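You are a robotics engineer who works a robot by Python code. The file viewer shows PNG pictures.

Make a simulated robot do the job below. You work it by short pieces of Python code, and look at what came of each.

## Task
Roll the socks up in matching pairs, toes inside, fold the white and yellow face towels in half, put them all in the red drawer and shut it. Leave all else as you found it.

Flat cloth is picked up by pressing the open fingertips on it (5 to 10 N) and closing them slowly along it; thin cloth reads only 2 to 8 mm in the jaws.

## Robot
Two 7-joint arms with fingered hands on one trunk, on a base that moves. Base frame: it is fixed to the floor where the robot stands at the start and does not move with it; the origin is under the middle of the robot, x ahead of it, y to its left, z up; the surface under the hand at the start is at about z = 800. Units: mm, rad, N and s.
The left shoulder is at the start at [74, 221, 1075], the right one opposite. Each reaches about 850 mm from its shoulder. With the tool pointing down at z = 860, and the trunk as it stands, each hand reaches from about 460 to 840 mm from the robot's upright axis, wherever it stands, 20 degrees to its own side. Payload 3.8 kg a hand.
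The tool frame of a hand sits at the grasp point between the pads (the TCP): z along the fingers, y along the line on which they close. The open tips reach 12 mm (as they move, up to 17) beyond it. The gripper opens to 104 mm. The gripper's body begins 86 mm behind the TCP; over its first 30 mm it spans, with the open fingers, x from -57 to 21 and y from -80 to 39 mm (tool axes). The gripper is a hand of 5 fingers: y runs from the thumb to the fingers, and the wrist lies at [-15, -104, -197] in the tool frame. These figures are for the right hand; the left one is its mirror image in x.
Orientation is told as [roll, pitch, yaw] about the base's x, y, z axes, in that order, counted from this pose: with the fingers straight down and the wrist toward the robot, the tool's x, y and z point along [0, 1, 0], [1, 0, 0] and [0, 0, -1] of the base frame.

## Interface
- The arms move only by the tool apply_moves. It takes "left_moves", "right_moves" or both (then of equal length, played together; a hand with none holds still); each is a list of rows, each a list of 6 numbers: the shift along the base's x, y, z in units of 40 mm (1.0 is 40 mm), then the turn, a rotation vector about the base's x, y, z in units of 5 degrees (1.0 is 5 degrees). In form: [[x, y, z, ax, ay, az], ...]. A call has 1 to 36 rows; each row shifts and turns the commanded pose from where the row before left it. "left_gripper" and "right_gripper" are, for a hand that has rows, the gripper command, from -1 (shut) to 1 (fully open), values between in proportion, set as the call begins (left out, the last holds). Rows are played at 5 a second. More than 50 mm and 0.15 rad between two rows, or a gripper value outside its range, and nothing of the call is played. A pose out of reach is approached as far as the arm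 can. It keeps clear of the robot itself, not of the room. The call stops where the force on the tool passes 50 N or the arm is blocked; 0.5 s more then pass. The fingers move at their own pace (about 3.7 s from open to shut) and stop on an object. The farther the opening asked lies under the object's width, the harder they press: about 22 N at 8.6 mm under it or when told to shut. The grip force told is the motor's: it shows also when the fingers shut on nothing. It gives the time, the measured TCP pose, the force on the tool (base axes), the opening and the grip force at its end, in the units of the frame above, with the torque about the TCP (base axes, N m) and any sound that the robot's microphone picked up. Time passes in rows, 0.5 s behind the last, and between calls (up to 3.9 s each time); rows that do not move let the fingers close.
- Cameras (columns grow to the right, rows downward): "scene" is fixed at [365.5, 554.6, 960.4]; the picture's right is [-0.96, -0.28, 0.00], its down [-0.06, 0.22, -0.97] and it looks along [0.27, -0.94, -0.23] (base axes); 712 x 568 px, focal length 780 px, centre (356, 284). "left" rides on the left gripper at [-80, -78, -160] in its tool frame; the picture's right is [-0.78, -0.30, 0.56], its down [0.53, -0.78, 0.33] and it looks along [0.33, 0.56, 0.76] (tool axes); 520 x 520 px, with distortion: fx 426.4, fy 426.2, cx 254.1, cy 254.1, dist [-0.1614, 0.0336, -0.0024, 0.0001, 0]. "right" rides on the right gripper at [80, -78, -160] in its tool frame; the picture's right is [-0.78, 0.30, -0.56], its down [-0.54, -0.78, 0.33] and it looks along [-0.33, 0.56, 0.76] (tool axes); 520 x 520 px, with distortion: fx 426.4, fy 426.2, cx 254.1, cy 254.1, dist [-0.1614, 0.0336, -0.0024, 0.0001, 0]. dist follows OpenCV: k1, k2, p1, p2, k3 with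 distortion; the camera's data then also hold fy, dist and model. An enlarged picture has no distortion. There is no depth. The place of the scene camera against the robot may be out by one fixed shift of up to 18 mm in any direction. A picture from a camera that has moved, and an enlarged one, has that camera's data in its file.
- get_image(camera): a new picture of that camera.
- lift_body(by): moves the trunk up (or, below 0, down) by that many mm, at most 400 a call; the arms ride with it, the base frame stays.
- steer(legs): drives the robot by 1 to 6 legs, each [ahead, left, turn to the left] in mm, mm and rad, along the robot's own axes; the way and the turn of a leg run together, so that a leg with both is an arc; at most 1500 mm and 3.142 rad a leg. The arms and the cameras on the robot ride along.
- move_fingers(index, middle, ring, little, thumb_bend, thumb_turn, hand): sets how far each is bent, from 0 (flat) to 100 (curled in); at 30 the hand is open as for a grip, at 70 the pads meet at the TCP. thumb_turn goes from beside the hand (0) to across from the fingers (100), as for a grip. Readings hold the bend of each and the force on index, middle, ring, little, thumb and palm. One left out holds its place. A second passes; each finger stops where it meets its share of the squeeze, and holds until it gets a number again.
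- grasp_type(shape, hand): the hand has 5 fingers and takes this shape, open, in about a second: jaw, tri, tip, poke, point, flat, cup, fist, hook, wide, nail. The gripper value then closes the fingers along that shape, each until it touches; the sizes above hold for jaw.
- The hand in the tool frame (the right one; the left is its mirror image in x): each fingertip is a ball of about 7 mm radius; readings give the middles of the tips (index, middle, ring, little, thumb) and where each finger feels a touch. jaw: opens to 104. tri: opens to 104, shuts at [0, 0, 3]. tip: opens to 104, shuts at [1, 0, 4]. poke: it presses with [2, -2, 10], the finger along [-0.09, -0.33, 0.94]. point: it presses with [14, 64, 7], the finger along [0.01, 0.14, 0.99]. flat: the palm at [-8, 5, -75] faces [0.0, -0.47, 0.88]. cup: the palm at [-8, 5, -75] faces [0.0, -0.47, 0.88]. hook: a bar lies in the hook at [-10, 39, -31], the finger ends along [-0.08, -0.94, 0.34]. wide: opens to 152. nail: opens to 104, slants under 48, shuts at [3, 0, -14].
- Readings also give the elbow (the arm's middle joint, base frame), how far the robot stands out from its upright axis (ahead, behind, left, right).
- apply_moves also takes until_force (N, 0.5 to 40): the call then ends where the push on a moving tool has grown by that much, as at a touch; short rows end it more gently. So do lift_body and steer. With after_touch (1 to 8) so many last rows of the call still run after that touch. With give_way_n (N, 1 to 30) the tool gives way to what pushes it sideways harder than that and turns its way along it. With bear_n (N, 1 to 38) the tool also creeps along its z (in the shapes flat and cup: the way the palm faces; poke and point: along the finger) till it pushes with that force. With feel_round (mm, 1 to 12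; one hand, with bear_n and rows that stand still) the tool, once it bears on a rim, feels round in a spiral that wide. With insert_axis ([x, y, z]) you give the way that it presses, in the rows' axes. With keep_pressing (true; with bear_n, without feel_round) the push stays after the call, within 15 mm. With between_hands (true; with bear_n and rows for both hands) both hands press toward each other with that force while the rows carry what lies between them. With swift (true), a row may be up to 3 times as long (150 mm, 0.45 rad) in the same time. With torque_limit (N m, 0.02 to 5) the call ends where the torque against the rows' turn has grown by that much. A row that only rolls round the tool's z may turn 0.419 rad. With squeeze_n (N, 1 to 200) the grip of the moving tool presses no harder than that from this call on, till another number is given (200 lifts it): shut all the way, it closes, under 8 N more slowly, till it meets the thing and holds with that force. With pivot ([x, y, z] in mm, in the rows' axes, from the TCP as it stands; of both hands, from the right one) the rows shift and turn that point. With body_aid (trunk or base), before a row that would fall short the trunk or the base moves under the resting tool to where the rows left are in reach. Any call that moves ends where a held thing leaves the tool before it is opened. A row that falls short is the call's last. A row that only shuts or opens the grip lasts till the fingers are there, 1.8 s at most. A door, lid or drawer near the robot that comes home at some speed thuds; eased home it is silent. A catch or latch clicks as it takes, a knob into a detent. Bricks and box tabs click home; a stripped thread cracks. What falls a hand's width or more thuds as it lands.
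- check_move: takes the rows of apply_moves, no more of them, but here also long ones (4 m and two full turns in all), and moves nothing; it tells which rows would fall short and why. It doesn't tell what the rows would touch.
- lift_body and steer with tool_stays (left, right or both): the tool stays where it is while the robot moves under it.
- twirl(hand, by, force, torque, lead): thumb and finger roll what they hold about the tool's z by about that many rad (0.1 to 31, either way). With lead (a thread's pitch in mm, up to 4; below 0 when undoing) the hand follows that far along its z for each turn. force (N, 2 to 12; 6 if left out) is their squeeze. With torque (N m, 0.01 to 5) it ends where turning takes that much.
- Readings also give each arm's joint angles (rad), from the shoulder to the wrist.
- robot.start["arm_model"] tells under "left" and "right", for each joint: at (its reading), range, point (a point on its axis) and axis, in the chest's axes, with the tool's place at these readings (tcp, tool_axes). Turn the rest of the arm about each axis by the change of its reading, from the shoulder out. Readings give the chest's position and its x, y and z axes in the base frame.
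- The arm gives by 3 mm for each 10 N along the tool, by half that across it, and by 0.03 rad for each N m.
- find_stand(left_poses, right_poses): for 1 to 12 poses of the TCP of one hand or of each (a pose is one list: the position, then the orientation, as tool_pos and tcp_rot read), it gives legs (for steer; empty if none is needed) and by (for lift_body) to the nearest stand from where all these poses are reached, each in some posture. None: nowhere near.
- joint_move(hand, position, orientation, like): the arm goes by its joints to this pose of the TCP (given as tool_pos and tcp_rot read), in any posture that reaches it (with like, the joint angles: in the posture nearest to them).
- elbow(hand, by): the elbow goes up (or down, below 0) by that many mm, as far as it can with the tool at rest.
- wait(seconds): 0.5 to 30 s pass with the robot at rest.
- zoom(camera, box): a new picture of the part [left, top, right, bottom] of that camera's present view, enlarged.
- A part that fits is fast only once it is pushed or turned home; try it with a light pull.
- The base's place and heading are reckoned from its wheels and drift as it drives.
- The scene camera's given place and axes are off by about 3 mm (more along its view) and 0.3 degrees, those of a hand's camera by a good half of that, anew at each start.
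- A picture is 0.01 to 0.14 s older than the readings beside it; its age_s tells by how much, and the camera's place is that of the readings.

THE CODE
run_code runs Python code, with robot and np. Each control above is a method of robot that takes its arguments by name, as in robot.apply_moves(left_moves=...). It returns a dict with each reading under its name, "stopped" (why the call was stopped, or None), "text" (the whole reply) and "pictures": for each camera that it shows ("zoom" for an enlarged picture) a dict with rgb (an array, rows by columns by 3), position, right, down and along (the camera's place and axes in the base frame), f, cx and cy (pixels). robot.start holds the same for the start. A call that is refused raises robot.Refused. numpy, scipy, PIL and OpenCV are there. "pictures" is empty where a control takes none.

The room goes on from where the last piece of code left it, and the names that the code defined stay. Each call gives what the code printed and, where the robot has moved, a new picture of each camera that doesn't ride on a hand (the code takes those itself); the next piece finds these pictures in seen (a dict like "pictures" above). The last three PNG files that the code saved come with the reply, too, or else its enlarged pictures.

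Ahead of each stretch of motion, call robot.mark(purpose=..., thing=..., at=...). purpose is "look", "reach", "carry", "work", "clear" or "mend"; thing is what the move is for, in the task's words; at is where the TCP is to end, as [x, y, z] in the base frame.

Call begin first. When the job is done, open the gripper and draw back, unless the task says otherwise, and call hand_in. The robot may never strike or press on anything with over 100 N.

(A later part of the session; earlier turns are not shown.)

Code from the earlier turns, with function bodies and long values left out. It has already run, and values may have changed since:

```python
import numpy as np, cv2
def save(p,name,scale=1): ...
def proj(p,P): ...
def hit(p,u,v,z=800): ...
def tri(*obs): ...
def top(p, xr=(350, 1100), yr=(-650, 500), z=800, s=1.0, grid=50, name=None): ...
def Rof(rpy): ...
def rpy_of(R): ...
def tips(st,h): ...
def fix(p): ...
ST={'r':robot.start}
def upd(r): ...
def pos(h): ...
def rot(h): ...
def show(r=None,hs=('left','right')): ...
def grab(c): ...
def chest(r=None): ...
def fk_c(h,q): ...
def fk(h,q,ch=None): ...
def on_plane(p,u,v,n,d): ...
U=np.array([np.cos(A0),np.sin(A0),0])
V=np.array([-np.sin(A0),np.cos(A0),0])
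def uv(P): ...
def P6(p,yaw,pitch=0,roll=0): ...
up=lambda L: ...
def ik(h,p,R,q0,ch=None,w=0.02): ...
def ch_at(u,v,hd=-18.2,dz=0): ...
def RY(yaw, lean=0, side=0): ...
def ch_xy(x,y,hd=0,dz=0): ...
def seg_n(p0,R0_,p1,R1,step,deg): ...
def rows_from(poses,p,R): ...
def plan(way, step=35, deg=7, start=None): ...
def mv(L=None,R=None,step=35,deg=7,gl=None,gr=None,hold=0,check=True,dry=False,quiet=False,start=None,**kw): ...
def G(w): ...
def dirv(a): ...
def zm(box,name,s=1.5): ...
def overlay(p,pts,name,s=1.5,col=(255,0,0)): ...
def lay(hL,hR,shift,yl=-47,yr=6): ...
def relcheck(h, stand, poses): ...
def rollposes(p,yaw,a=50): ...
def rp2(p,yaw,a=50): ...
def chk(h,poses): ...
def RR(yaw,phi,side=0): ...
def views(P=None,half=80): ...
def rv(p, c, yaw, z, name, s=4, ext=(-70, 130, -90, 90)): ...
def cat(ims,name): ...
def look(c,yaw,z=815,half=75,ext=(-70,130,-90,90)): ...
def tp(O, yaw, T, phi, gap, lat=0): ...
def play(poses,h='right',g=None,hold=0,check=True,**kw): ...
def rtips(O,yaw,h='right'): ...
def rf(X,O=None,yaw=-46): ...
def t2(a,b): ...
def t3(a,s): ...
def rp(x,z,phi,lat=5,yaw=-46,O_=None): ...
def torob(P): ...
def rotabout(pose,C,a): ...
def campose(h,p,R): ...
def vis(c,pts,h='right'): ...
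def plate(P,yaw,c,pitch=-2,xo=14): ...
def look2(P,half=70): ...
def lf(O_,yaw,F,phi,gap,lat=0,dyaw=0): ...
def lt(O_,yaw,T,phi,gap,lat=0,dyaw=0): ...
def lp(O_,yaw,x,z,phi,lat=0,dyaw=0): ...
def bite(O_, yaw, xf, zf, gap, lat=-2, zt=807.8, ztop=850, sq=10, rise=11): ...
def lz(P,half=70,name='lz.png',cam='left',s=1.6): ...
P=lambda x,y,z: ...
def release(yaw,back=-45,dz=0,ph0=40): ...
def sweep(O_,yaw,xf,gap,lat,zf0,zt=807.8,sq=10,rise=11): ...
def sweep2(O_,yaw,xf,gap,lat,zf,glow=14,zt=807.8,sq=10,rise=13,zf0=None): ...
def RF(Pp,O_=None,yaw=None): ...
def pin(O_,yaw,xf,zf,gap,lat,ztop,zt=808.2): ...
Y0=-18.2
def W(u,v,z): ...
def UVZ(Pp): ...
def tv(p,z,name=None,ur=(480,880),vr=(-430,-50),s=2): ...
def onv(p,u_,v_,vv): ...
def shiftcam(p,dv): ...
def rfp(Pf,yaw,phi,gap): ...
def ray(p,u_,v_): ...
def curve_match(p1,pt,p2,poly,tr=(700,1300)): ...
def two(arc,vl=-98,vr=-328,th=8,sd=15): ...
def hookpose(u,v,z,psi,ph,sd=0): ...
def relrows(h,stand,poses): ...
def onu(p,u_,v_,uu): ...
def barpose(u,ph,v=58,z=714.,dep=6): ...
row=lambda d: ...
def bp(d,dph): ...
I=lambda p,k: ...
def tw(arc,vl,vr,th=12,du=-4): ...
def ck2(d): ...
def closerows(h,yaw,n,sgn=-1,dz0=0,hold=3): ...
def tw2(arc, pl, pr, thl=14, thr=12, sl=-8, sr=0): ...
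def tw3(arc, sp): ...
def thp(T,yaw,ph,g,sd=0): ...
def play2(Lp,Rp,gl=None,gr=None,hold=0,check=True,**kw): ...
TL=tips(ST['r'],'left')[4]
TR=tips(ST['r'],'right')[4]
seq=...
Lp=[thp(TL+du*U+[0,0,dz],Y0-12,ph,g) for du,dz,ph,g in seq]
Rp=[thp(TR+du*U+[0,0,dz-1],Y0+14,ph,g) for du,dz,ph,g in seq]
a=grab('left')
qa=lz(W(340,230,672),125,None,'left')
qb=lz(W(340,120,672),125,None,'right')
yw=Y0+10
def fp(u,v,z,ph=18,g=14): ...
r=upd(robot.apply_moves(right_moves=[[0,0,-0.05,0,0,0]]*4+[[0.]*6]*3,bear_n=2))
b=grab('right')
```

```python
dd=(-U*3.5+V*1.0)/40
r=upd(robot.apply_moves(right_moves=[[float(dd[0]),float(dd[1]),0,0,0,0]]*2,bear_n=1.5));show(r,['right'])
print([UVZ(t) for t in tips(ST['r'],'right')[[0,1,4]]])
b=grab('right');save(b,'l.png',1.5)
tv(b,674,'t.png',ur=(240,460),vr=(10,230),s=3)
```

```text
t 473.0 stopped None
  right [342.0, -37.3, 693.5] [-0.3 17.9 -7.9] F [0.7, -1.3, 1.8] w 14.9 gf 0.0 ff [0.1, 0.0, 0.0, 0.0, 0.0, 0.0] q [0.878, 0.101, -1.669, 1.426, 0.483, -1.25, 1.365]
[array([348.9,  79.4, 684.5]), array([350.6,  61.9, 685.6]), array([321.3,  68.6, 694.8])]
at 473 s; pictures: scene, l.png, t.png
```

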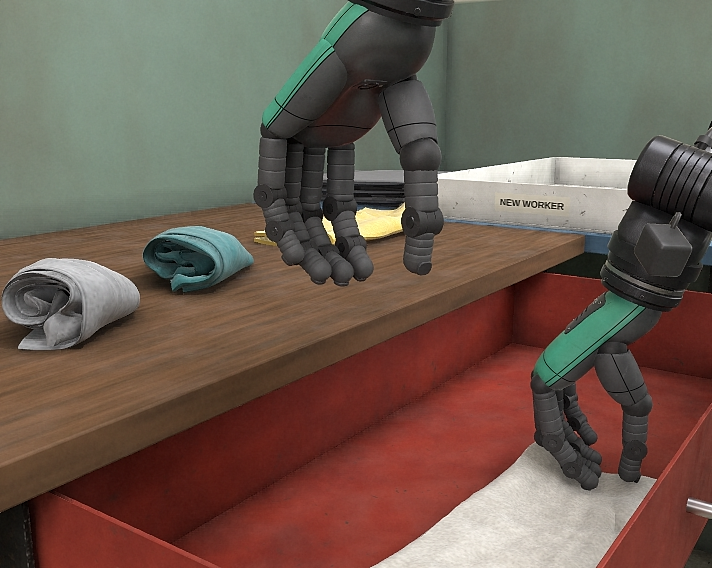

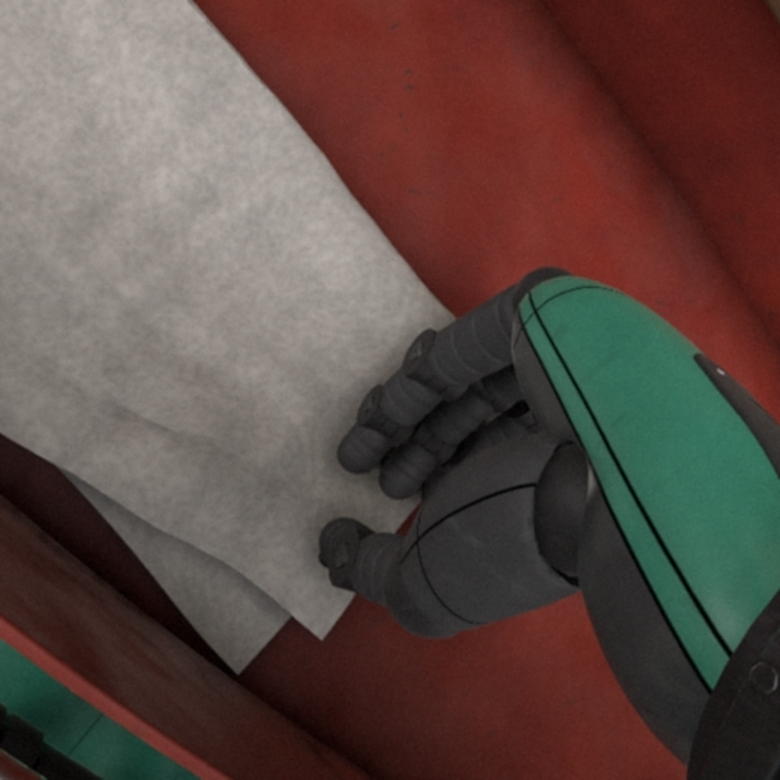

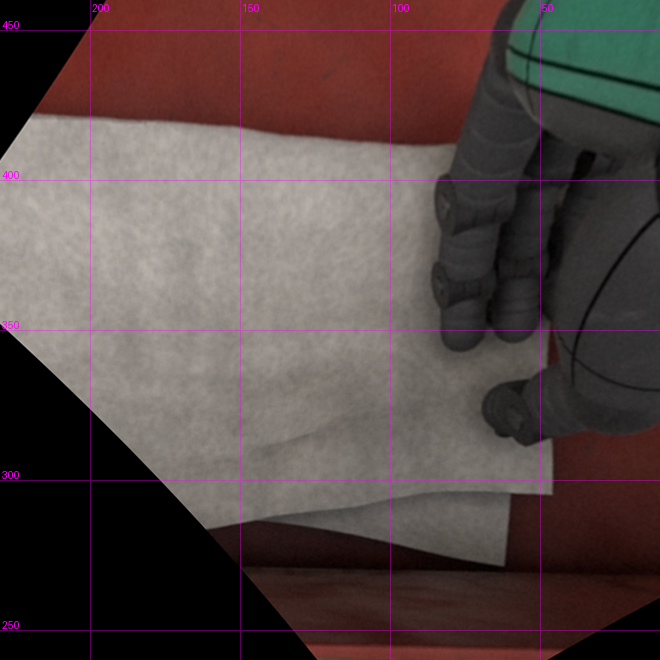

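```python
dd=(-U*3.5+V*0.8)/40
r=upd(robot.apply_moves(right_moves=[[0,0,2.5/40,0,0,0]]+[[float(dd[0]),float(dd[1]),0,0,0,0]]*2));show(r,['right'])
print([UVZ(t) for t in tips(ST['r'],'right')[[0,1,4]]])
b=grab('right');save(b,'l.png',1.5)
tv(b,674,'t.png',ur=(240,460),vr=(10,230),s=3)
```

```text
t 474.1 stopped None
  right [335.2, -33.3, 695.0] [-0.3 18.  -7.9] F [0.6, -1.0, 0.2] w 13.8 gf 0.0 ff [0.0, 0.1, 0.1, 0.0, 0.1, 0.0] q [0.871, 0.103, -1.672, 1.447, 0.473, -1.267, 1.381]
[array([340.1,  81.7, 687.3]), array([342.2,  64.3, 687.5]), array([313.5,  70.3, 696.4])]
at 474 s; pictures: scene, l.png, t.png
```

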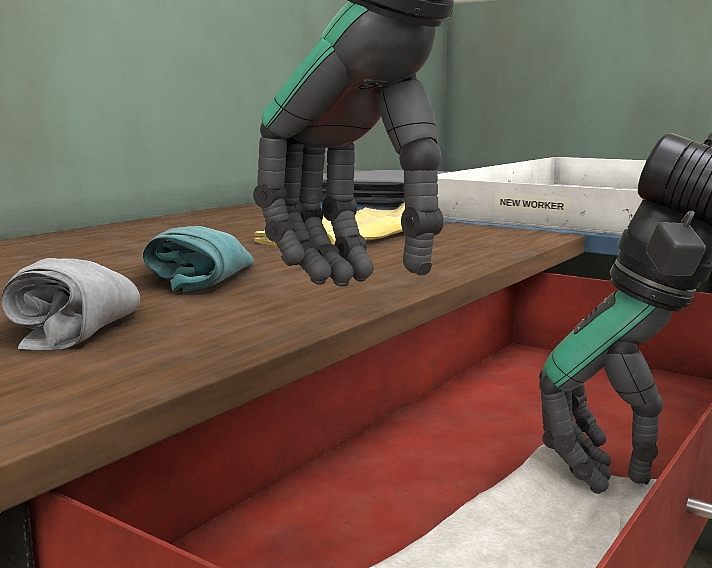

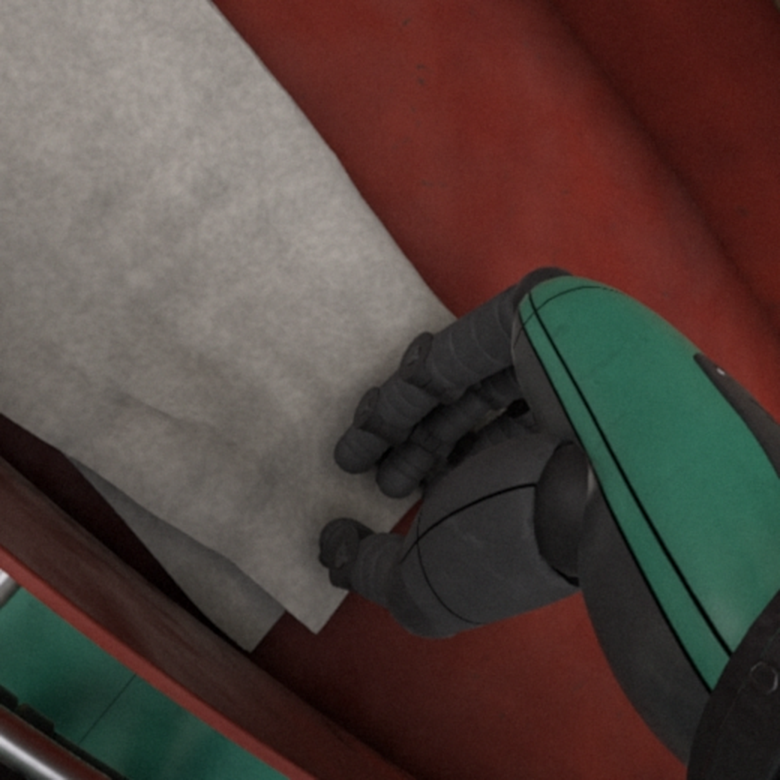

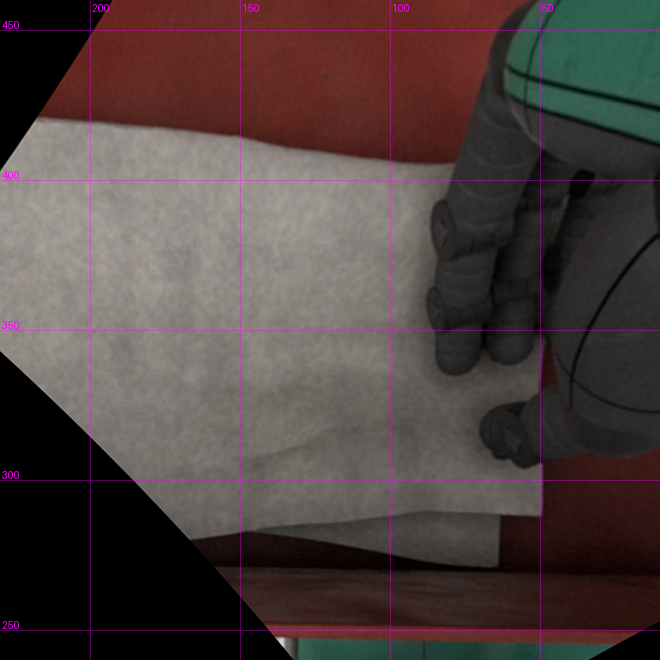

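```python
dd=(-U*3.4+V*1.0)/40
r=upd(robot.apply_moves(right_moves=[[float(dd[0]),float(dd[1]),0,0,0,0]]*3+[[0,0,0.15,0,0,0],[0,0,0.5,0,0,0],[0.15,-0.05,0.9,0,0,0]]));show(r,['right'])
print(UVZ(pos('right')))
b=grab('right');save(b,'l.png',1.5)
tv(b,676,'t.png',ur=(240,460),vr=(10,230),s=3)
lz(W(350,90,690),130,'z.png','scene',1.2)
```

```text
t 475.9 stopped None
  right [332.7, -30.3, 757.0] [-0.2 18.  -8. ] F [0.3, -0.8, -0.4] w 13.8 gf 0.0 ff [0.0, 0.0, 0.0, 0.0, 0.0, 0.0] q [0.937, 0.14, -1.618, 1.628, 0.532, -1.419, 1.393]
[325.5  75.1 757. ]
at 476 s; pictures: scene, l.png, t.png, z.png
```

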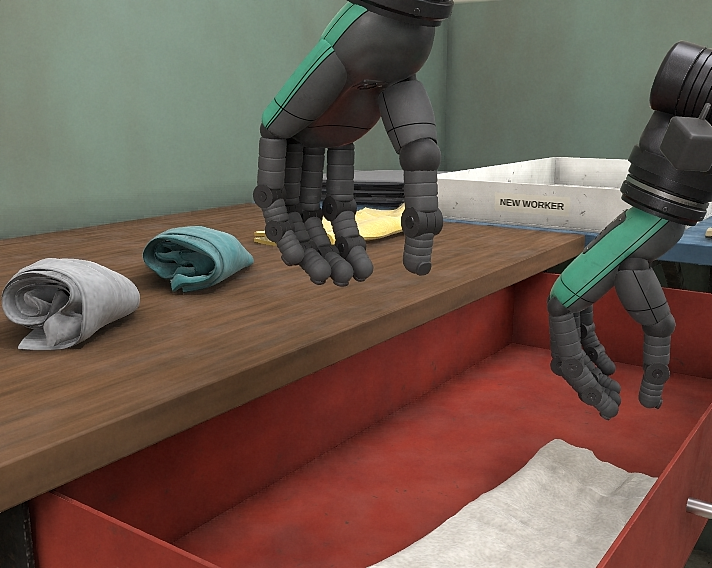

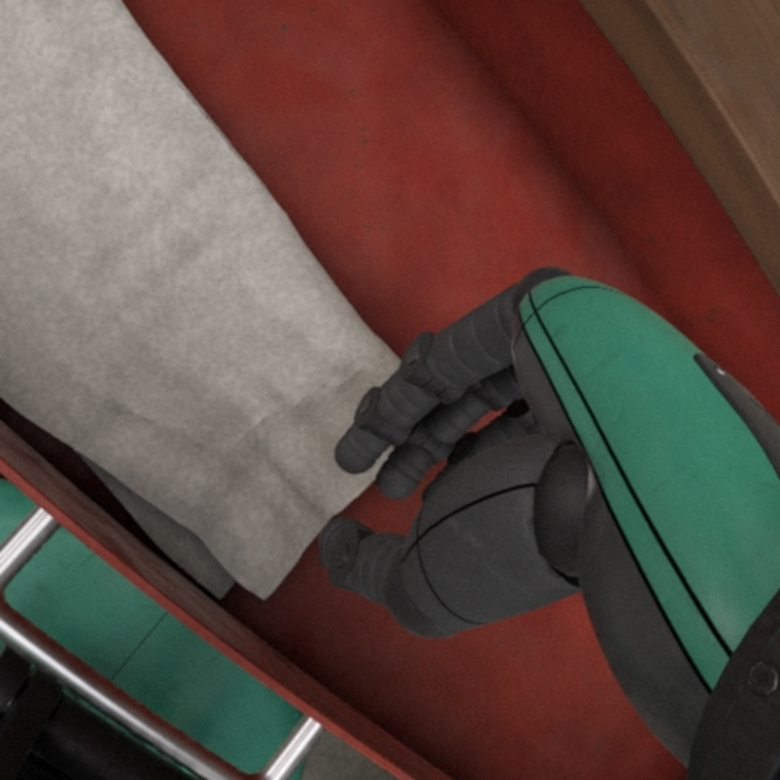

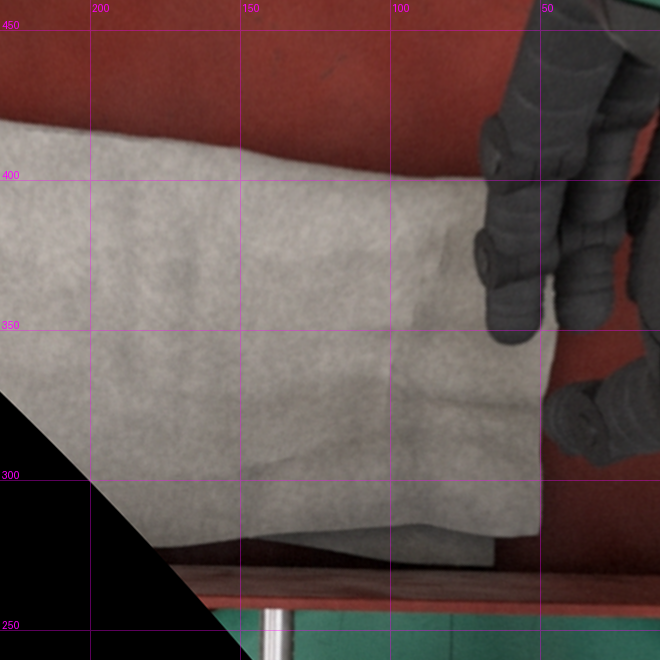

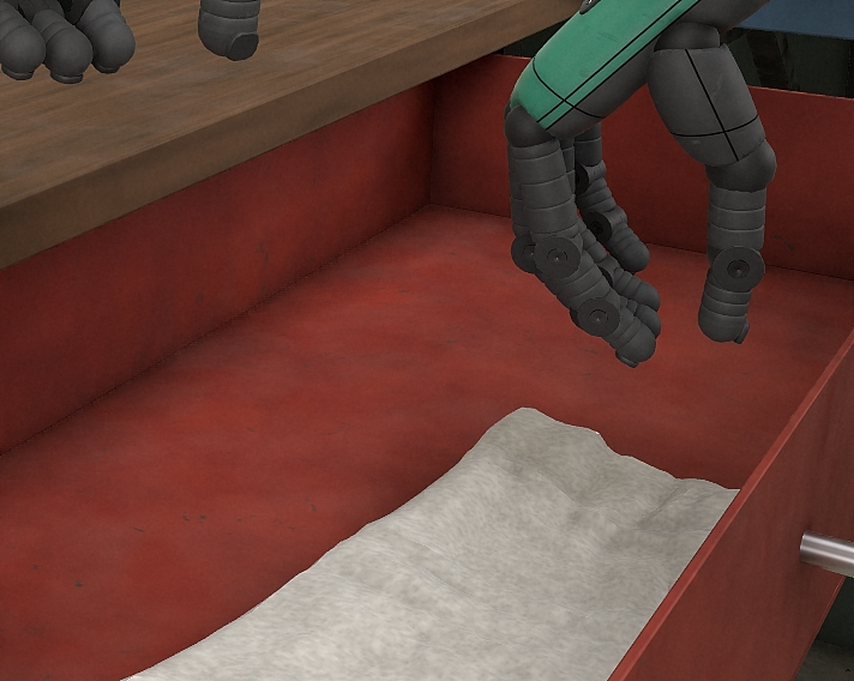

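```python
robot.mark(purpose="reach",thing="yellow face towel",at=[float(x) for x in W(712,-102,815)])
L=[(W(440,250,905),RY(Y0-12,11)),(W(500,130,950),RY(Y0-12,4,-2)),(W(590,-40,975),RY(Y0-13,-4,-4))]
R=[(W(390,20,860),RY(Y0+12,12)),(W(480,-110,940),RY(Y0+12,4)),(W(590,-265,975),RY(Y0+12,-4))]
mv(L=L,R=R,step=42,gl=G(32),gr=G(32))
r=upd(robot.lift_body(by=-90));show(r)
print(UVZ(pos('left')),UVZ(pos('right')),r['chest position'],r['trunk travel left (down, up)'])
a=grab('left');b=grab('right');cat([I(a,1.4),I(b,1.4)],'l.png')
cat([tv(a,810,None,ur=(620,880),vr=(-380,-30),s=2),tv(b,810,None,ur=(620,880),vr=(-380,-30),s=2)],'t.png')
```

```text
t 479.4 stopped None
  left [548.1, -222.0, 975.3] [ -4.4  -3.9 -31.3] F [-0.1, -0.4, -0.6] w 34.0 gf 0.0 ff [0.0, 0.1, 0.0, 0.0, 0.0, 0.0] q [1.065, 0.353, -0.977, 1.573, 0.578, -1.304, 0.749]
  right [477.8, -434.5, 975.8] [ 0.2 -3.9 -6.1] F [0.5, -0.8, -0.2] w 30.5 gf 0.1 ff [0.0, 0.1, 0.0, 0.1, 0.0, 0.0] q [1.243, 0.993, -1.211, 1.721, 1.004, -0.991, 0.567]
t 481.1 stopped None
  left [547.6, -222.4, 887.1] [ -4.1  -4.1 -31.4] F [0.0, -0.2, -0.5] w 34.0 gf 0.0 ff [0.1, 0.0, 0.0, 0.0, 0.0, 0.1] q [0.927, 0.215, -0.705, 1.703, 0.356, -1.475, 0.583]
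  right [476.6, -435.1, 886.9] [ 0.3 -3.7 -6.2] F [0.7, -1.0, -0.7] w 30.5 gf 0.0 ff [0.0, 0.0, 0.1, 0.0, 0.0, 0.0] q [0.941, 0.92, -0.705, 1.848, 0.864, -1.203, 0.468]
[589.7 -40.2 887.1] [ 588.7 -264.5  886.9] [10.2, -41.2, 1127.5] [-201.0, 255.0]
at 481 s; pictures: scene, l.png, t.png
```

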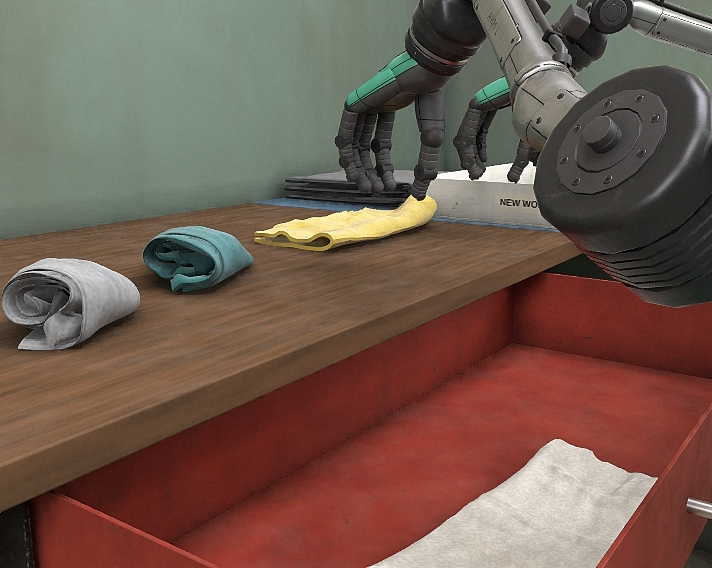

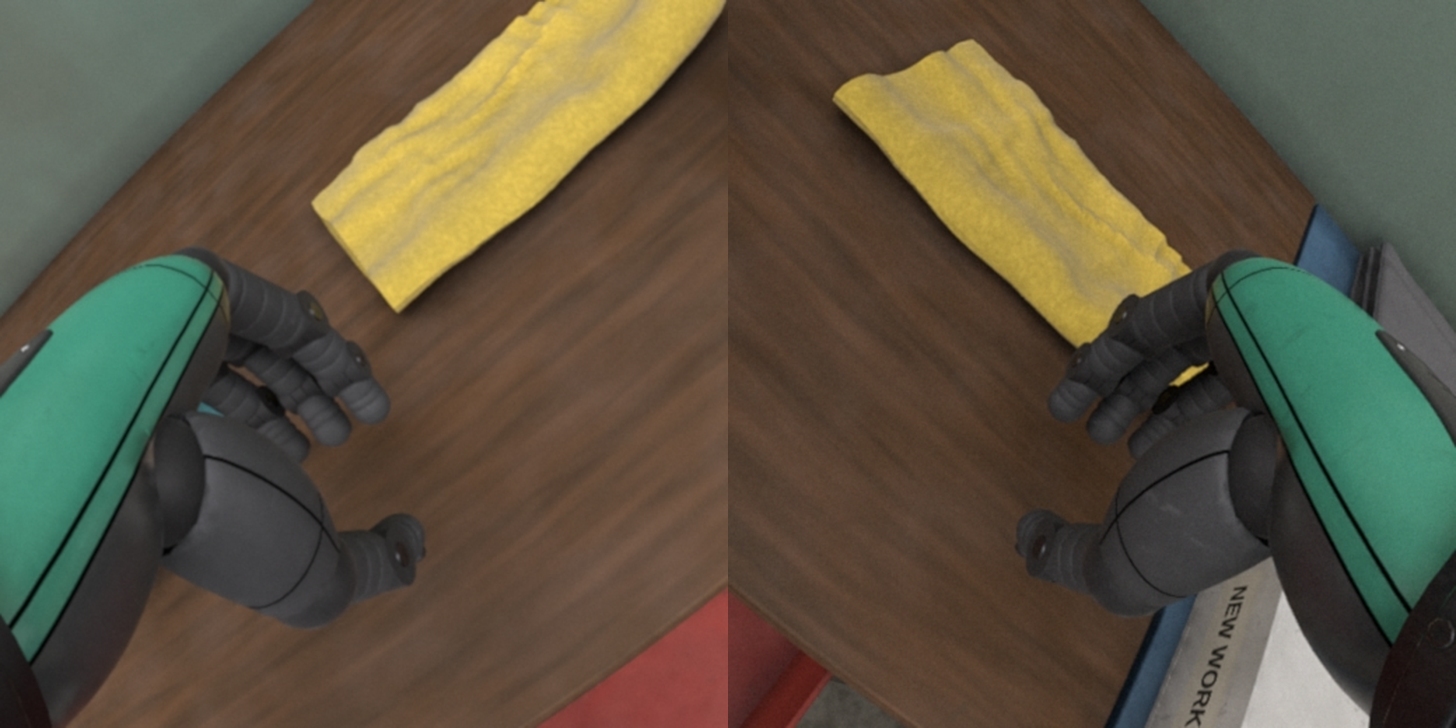

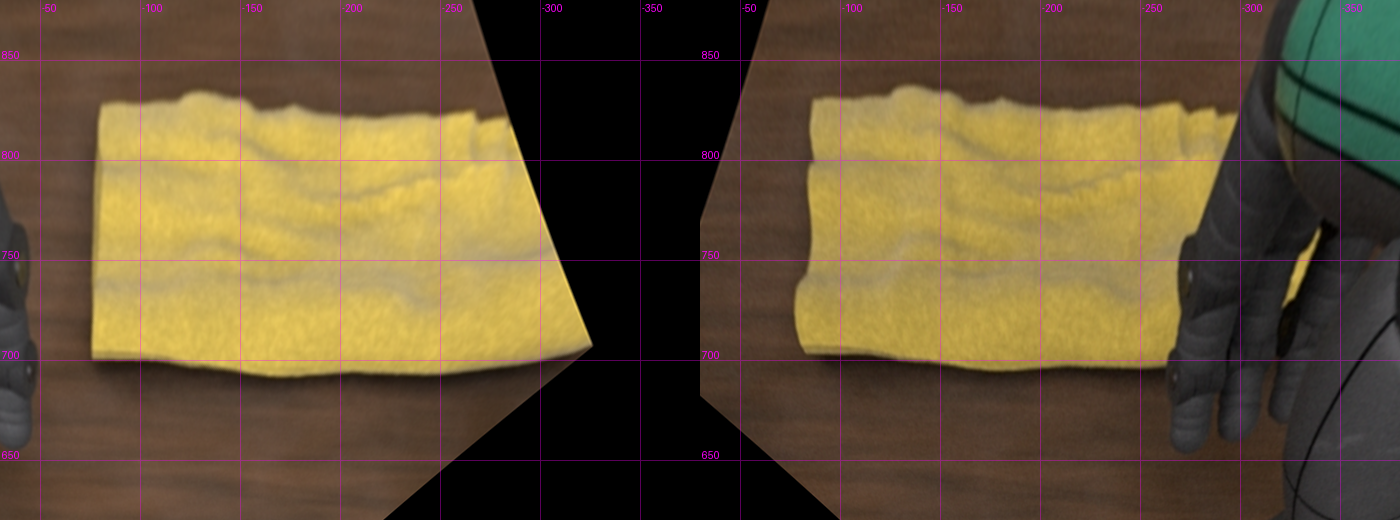

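```python
RL=RY(Y0-13,-8,-4);RR=RY(Y0+12,-8,0)
d=dict(L=[(W(711,-103,862),RL),(W(711,-103,812),RL),(W(726,-106,812),RL),(W(760,-106,880),RY(Y0-13,-12,-4)),(W(770,-100,950),RY(Y0-13,-15,-4))],
       R=[(W(702,-304,862),RR),(W(702,-304,812),RR),(W(717,-301,812),RR),(W(751,-301,880),RY(Y0+12,-12)),(W(761,-295,950),RY(Y0+12,-15))])
print(ck2(d)[:500])
d=dict(L=[(W(711,-103,862),RL),(W(726,-106,812),RL),(W(720,-100,950),RY(Y0-13,-10,-4)),(W(560,-30,950),RY(Y0-13,-5)),(W(455,-5,900),RY(Y0-13,-5)),(W(450,-5,800),RY(Y0-13,-8)),(W(345,-5,690),RY(Y0-13,-5))],
       R=[(W(702,-304,862),RR),(W(717,-301,812),RR),(W(711,-295,950),RY(Y0+12,-10)),(W(555,-225,950),RY(Y0+12,-5)),(W(452,-200,900),RY(Y0+12,-5)),(W(447,-200,800),RY(Y0+12,-8)),(W(342,-200,690),RY(Y0+12,-5))])
print(ck2(d)[:700])
```

```text
every row is in reach
left fingertips at the last pose, as now bent (base frame): [[717.0, -352.0, 951.0], [726.0, -338.0, 950.0], [735.0, -324.0, 953.0], [742.0, -310.0, 964.0], [681.0, -324.0, 939.0]]
right fingertips at the last pose, as now bent (base frame): [[656.0, -514.0, 951.0], [654.0, -531.0, 951.0], [651.0, -547.0, 954.0], [648.0, -563.0, 967.0], [610.0, -515.0, 939.0]]
every row is in reach
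left fingertips at the last pose, as now bent (base frame): [[344.0, -129.0, 686.0], [352.0, -115.0, 686.0], [361.0, -101.0, 690.0], [370.0, -89.0, 703.0], [307.0, -100.0, 683.0]]
right fingertips at the last pose, as now bent (base frame): [[287.0, -293.0, 687.0], [286.0, -310.0, 687.0], [283.0, -326.0, 691.0], [283.0, -342.0, 703.0], [240.0, -294.0, 683.0]]
at 481 s; pictures: scene
```

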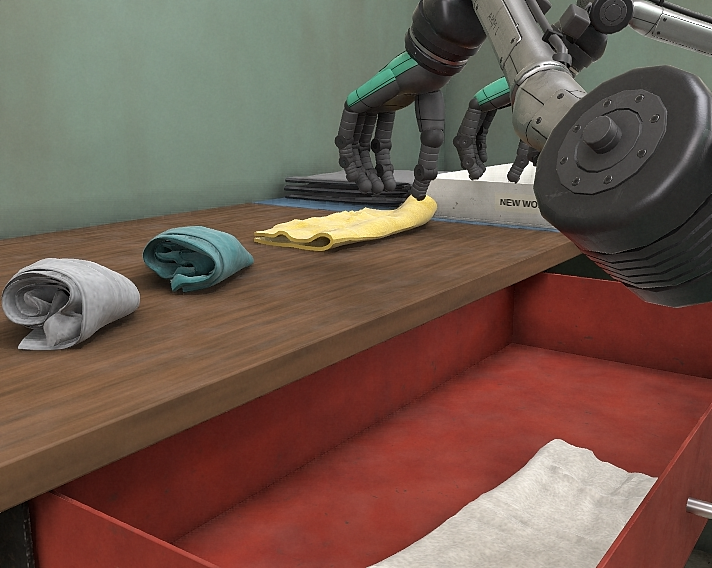

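```python
mv(L=[(W(670,-85,880),RY(Y0-13,-7,-4)),(W(711,-103,848),RL)],R=[(W(668,-293,884),RY(Y0+12,-7)),(W(702,-303,858),RR)],step=28)
print(ST['r']['left_elbow'],ST['r']['right_elbow'])
a=grab('left');b=grab('right');cat([I(a,1.4),I(b,1.4)],'l.png')
cat([tv(a,812,None,ur=(620,880),vr=(-380,-30),s=2),tv(b,825,None,ur=(620,880),vr=(-380,-30),s=2)],'t.png')
for h in('left','right'): print(h,[UVZ(t) for t in tips(ST['r'],h)[[0,1,4]]])
lz(W(730,-190,830),140,'z.png','scene',1.3)
```

```text
t 482.8 stopped None
  left [643.5, -320.0, 846.1] [ -4.3  -7.9 -31. ] F [-0.1, -0.1, -0.5] w 34.0 gf 0.0 ff [0.1, 0.1, 0.1, 0.0, 0.0, 0.0] q [1.237, -0.033, -0.885, 0.913, 0.415, -1.002, 0.569]
  right [573.7, -507.0, 855.9] [ 0.  -8.2 -6.2] F [0.4, -0.8, -0.3] w 30.5 gf 0.0 ff [0.0, 0.1, 0.0, 0.0, 0.0, 0.0] q [1.082, 0.688, -0.737, 1.299, 0.876, -0.972, 0.15]
[357.9, 41.0, 996.9] [115.0, -489.0, 993.1]
left [array([ 732.5, -114.2,  845.5]), array([736.5, -98.4, 844.6]), array([688.6, -98. , 839.4])]
right [array([ 724.7, -292. ,  855.6]), array([ 728.9, -308. ,  855.7]), array([ 681.3, -306.6,  849.1])]
at 483 s; pictures: scene, l.png, t.png, z.png
```

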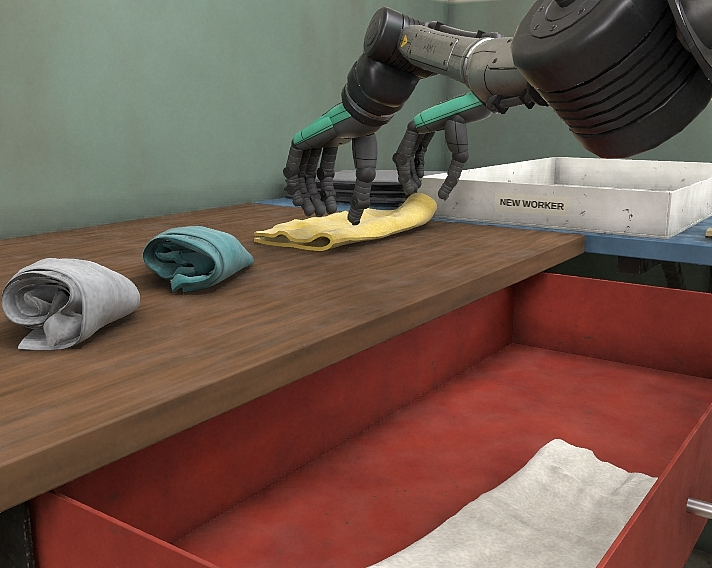

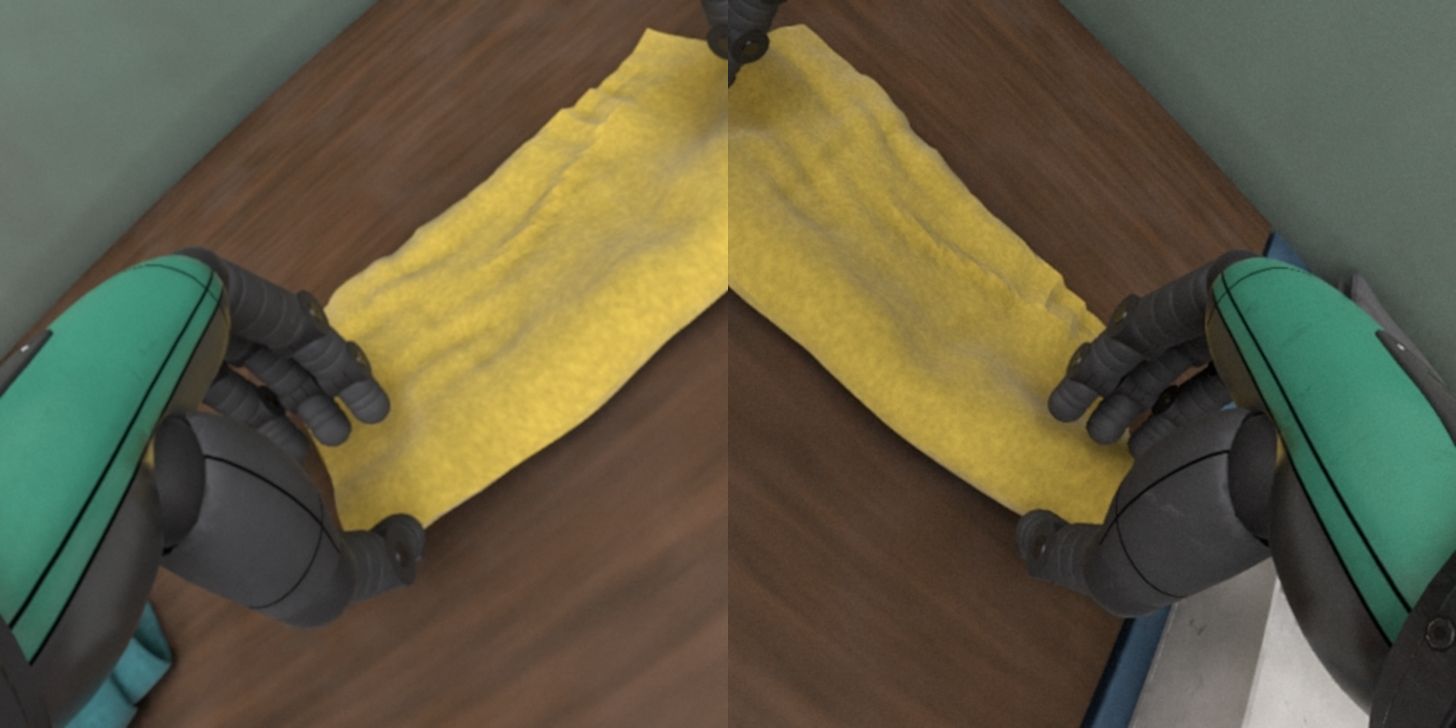

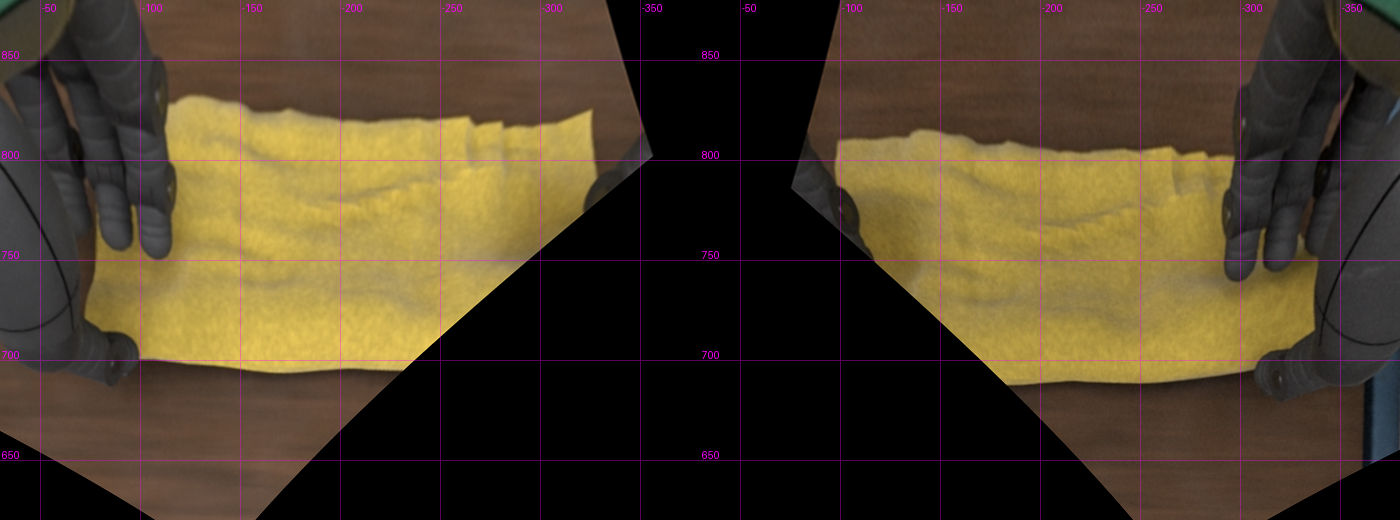

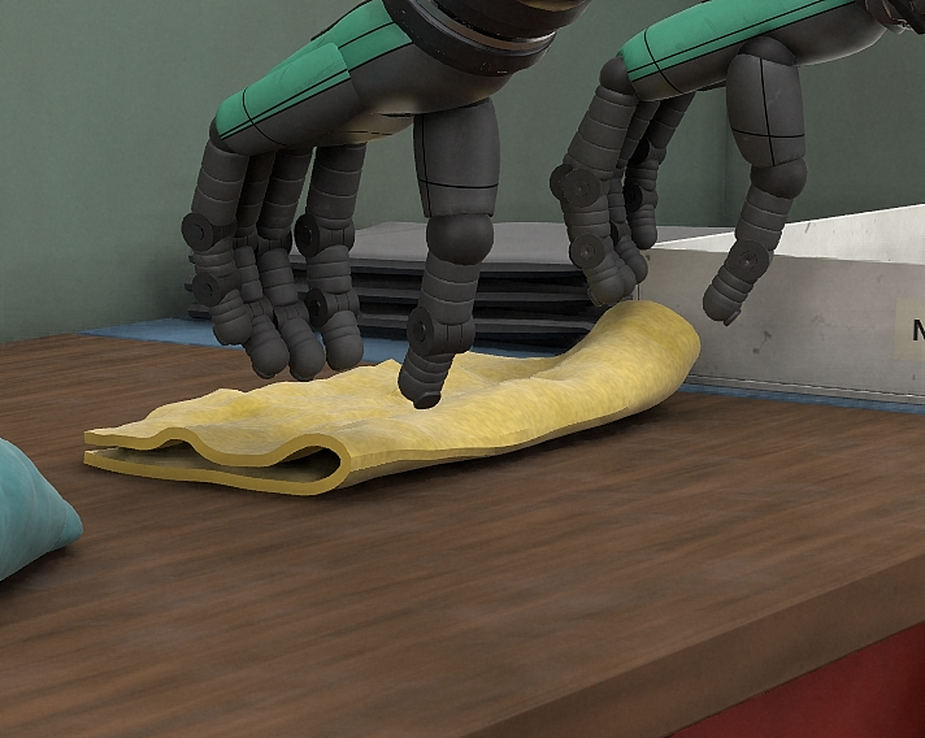

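```python
RR=RY(Y0+12,-7,0)
mv(L=[(W(710,-104,840),RL),(W(709,-104,817.5),RL)],R=[(W(697,-303,850),RR),(W(697,-303,817.5),RR)],step=[5,9],gr=G(44))
a=grab('left');b=grab('right');cat([I(a,1.4),I(b,1.4)],'l.png')
cat([tv(a,812,None,ur=(620,880),vr=(-380,-30),s=2),tv(b,818,None,ur=(620,880),vr=(-380,-30),s=2)],'t.png')
for h in('left','right'): print(h,[UVZ(t) for t in tips(ST['r'],h)[[0,1,4]]])
lz(W(730,-190,830),140,'z.png','scene',1.3)
```

```text
t 484.5 stopped None
  left [641.7, -320.3, 818.0] [ -4.   -8.3 -31.1] F [0.0, -0.2, -0.3] w 34.0 gf 0.0 ff [0.0, 0.0, 0.0, 0.1, 0.0, 0.0] q [1.229, -0.021, -0.969, 0.883, 0.431, -0.93, 0.62]
  right [567.0, -505.5, 818.1] [ 0.2 -6.9 -6.2] F [0.4, -0.9, -0.1] w 42.1 gf 0.0 ff [0.0, 0.1, 0.1, 0.1, 0.0, 0.1] q [1.031, 0.677, -0.747, 1.271, 0.866, -0.925, 0.143]
left [array([ 730.9, -115.1,  817.6]), array([734.9, -99.3, 816.7]), array([687. , -98.8, 811.2])]
right [array([ 723.4, -291. ,  817.6]), array([ 727.2, -307.4,  817.7]), array([ 668. , -309.5,  811.9])]
at 485 s; pictures: scene, l.png, t.png, z.png
```

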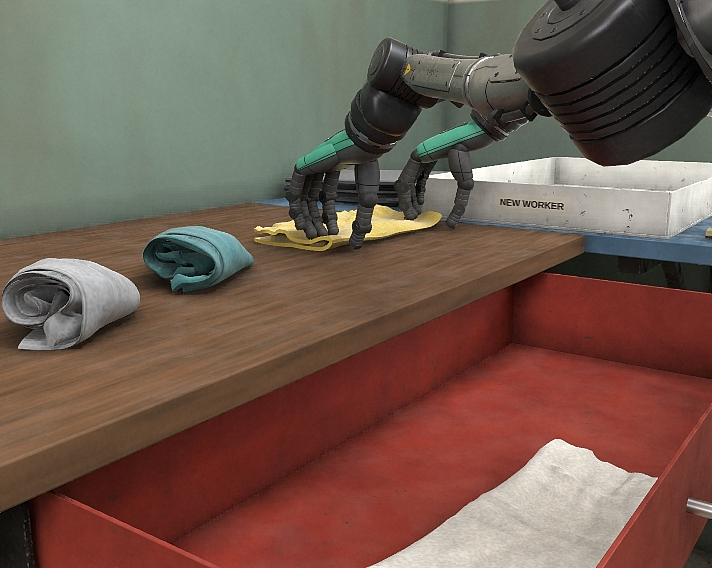

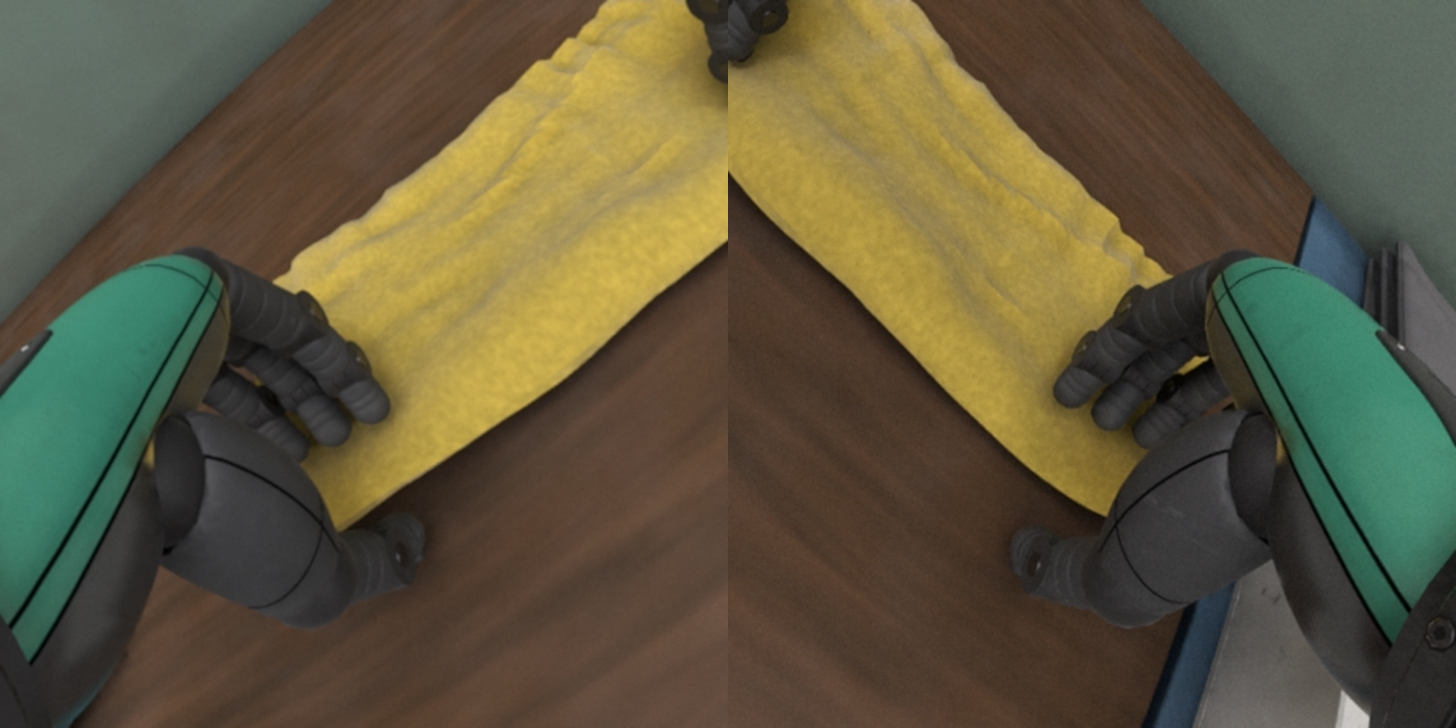

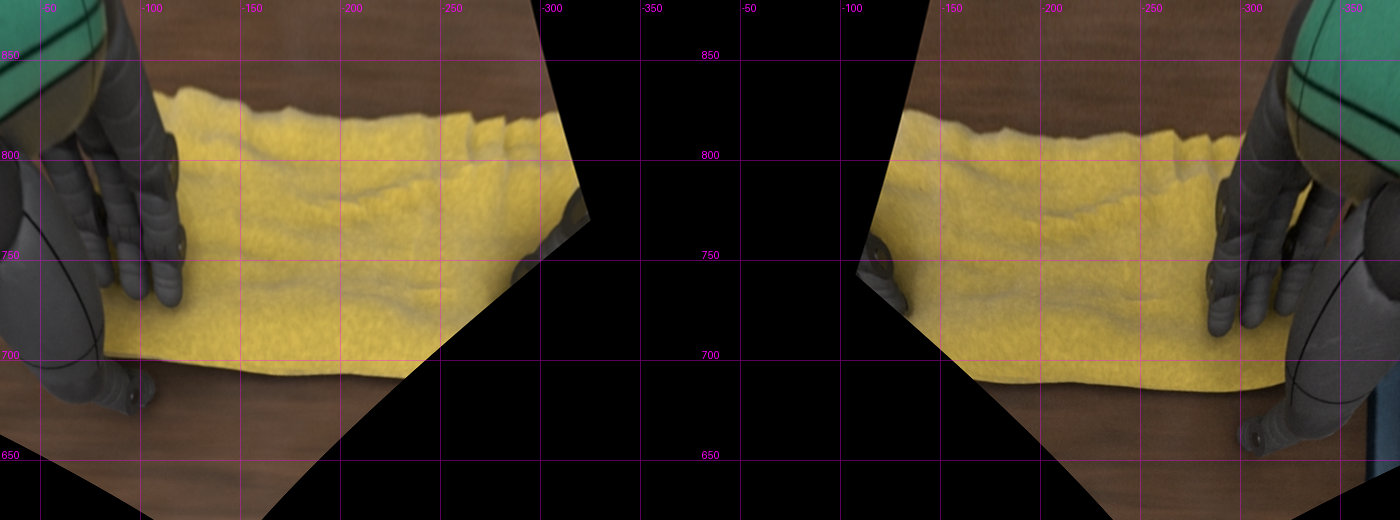

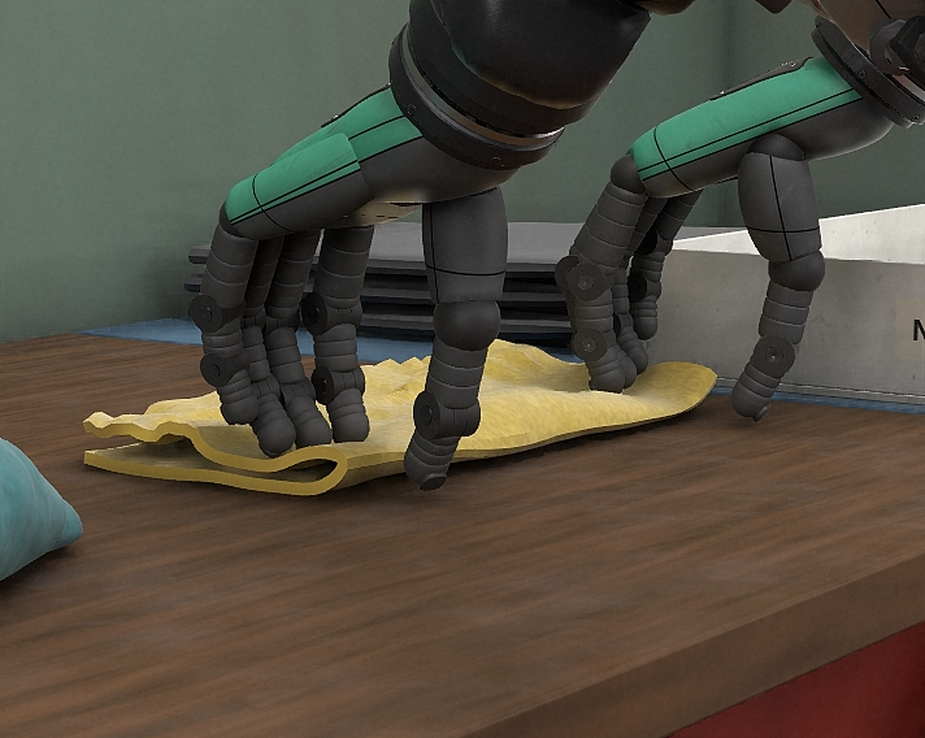

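```python
r=upd(robot.apply_moves(left_moves=[[0,0,-0.04,0,0,0]]*2+[[0.]*6]*1,right_moves=[[0,0,-0.04,0,0,0]]*2+[[0.]*6]*1,bear_n=4));show(r)
for h in('left','right'): print(h,[UVZ(t) for t in tips(ST['r'],h)[[0,1,4]]])
rl=closerows('left',Y0-13,6,sgn=1,hold=4);rr=closerows('right',Y0+12,7,sgn=1,hold=3)
r=upd(robot.apply_moves(left_moves=rl,right_moves=rr,left_gripper=-1,right_gripper=-1,bear_n=4,squeeze_n=16));show(r)
print([l for l in r['text'].split('\n') if 'reach' in l])
for h in('left','right'): print(h,[UVZ(t) for t in tips(ST['r'],h)[[0,1,4]]])
a=grab('left');b=grab('right');cat([I(a,1.4),I(b,1.4)],'l.png')
lz(W(740,-190,830),140,'z.png','scene',1.3)
```

```text
t 485.7 stopped None
  left [641.5, -320.1, 814.5] [ -4.   -8.4 -31.1] F [-0.1, 0.3, 6.9] w 31.1 gf 0.1 ff [0.0, 0.0, 0.1, 0.1, 5.3, 0.0] q [1.225, -0.028, -0.969, 0.864, 0.429, -0.915, 0.616]
  right [566.4, -505.5, 815.4] [ 0.1 -7.  -6.3] F [0.3, -1.1, 6.1] w 44.8 gf 0.1 ff [0.1, 0.0, 0.0, 0.1, 4.9, 0.1] q [1.028, 0.672, -0.747, 1.258, 0.866, -0.916, 0.138]
left [array([ 730.6, -114.9,  814.1]), array([734.7, -99.2, 813.2]), array([688.3, -99. , 807.5])]
right [array([ 722.8, -291.7,  816.2]), array([ 726.6, -307.7,  815. ]), array([ 667.5, -309.6,  809.2])]
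t 488.3 stopped None
  left [654.8, -329.7, 816.9] [ -4.   -8.6 -31.1] F [-1.0, -1.1, 4.8] w 0.0 gf 16.6 ff [0.1, 0.0, 0.1, 0.0, 0.0, 0.0] q [1.281, -0.099, -0.953, 0.703, 0.456, -0.852, 0.564]
  right [586.5, -507.3, 817.9] [ 0.2 -7.3 -6.3] F [2.5, -0.7, 5.0] w 0.0 gf 16.4 ff [0.0, 0.0, 0.0, 0.0, 0.0, 0.0] q [1.08, 0.609, -0.754, 1.152, 0.867, -0.902, 0.091]
[]
left [array([ 730.2, -113.5,  812.7]), array([733.7, -99.6, 811.4]), array([ 714.8, -107. ,  810.7])]
right [array([ 716.8, -292.3,  814.2]), array([ 724.7, -307.8,  814.1]), array([ 704.6, -300.8,  812. ])]
at 488 s; pictures: scene, l.png, z.png
```

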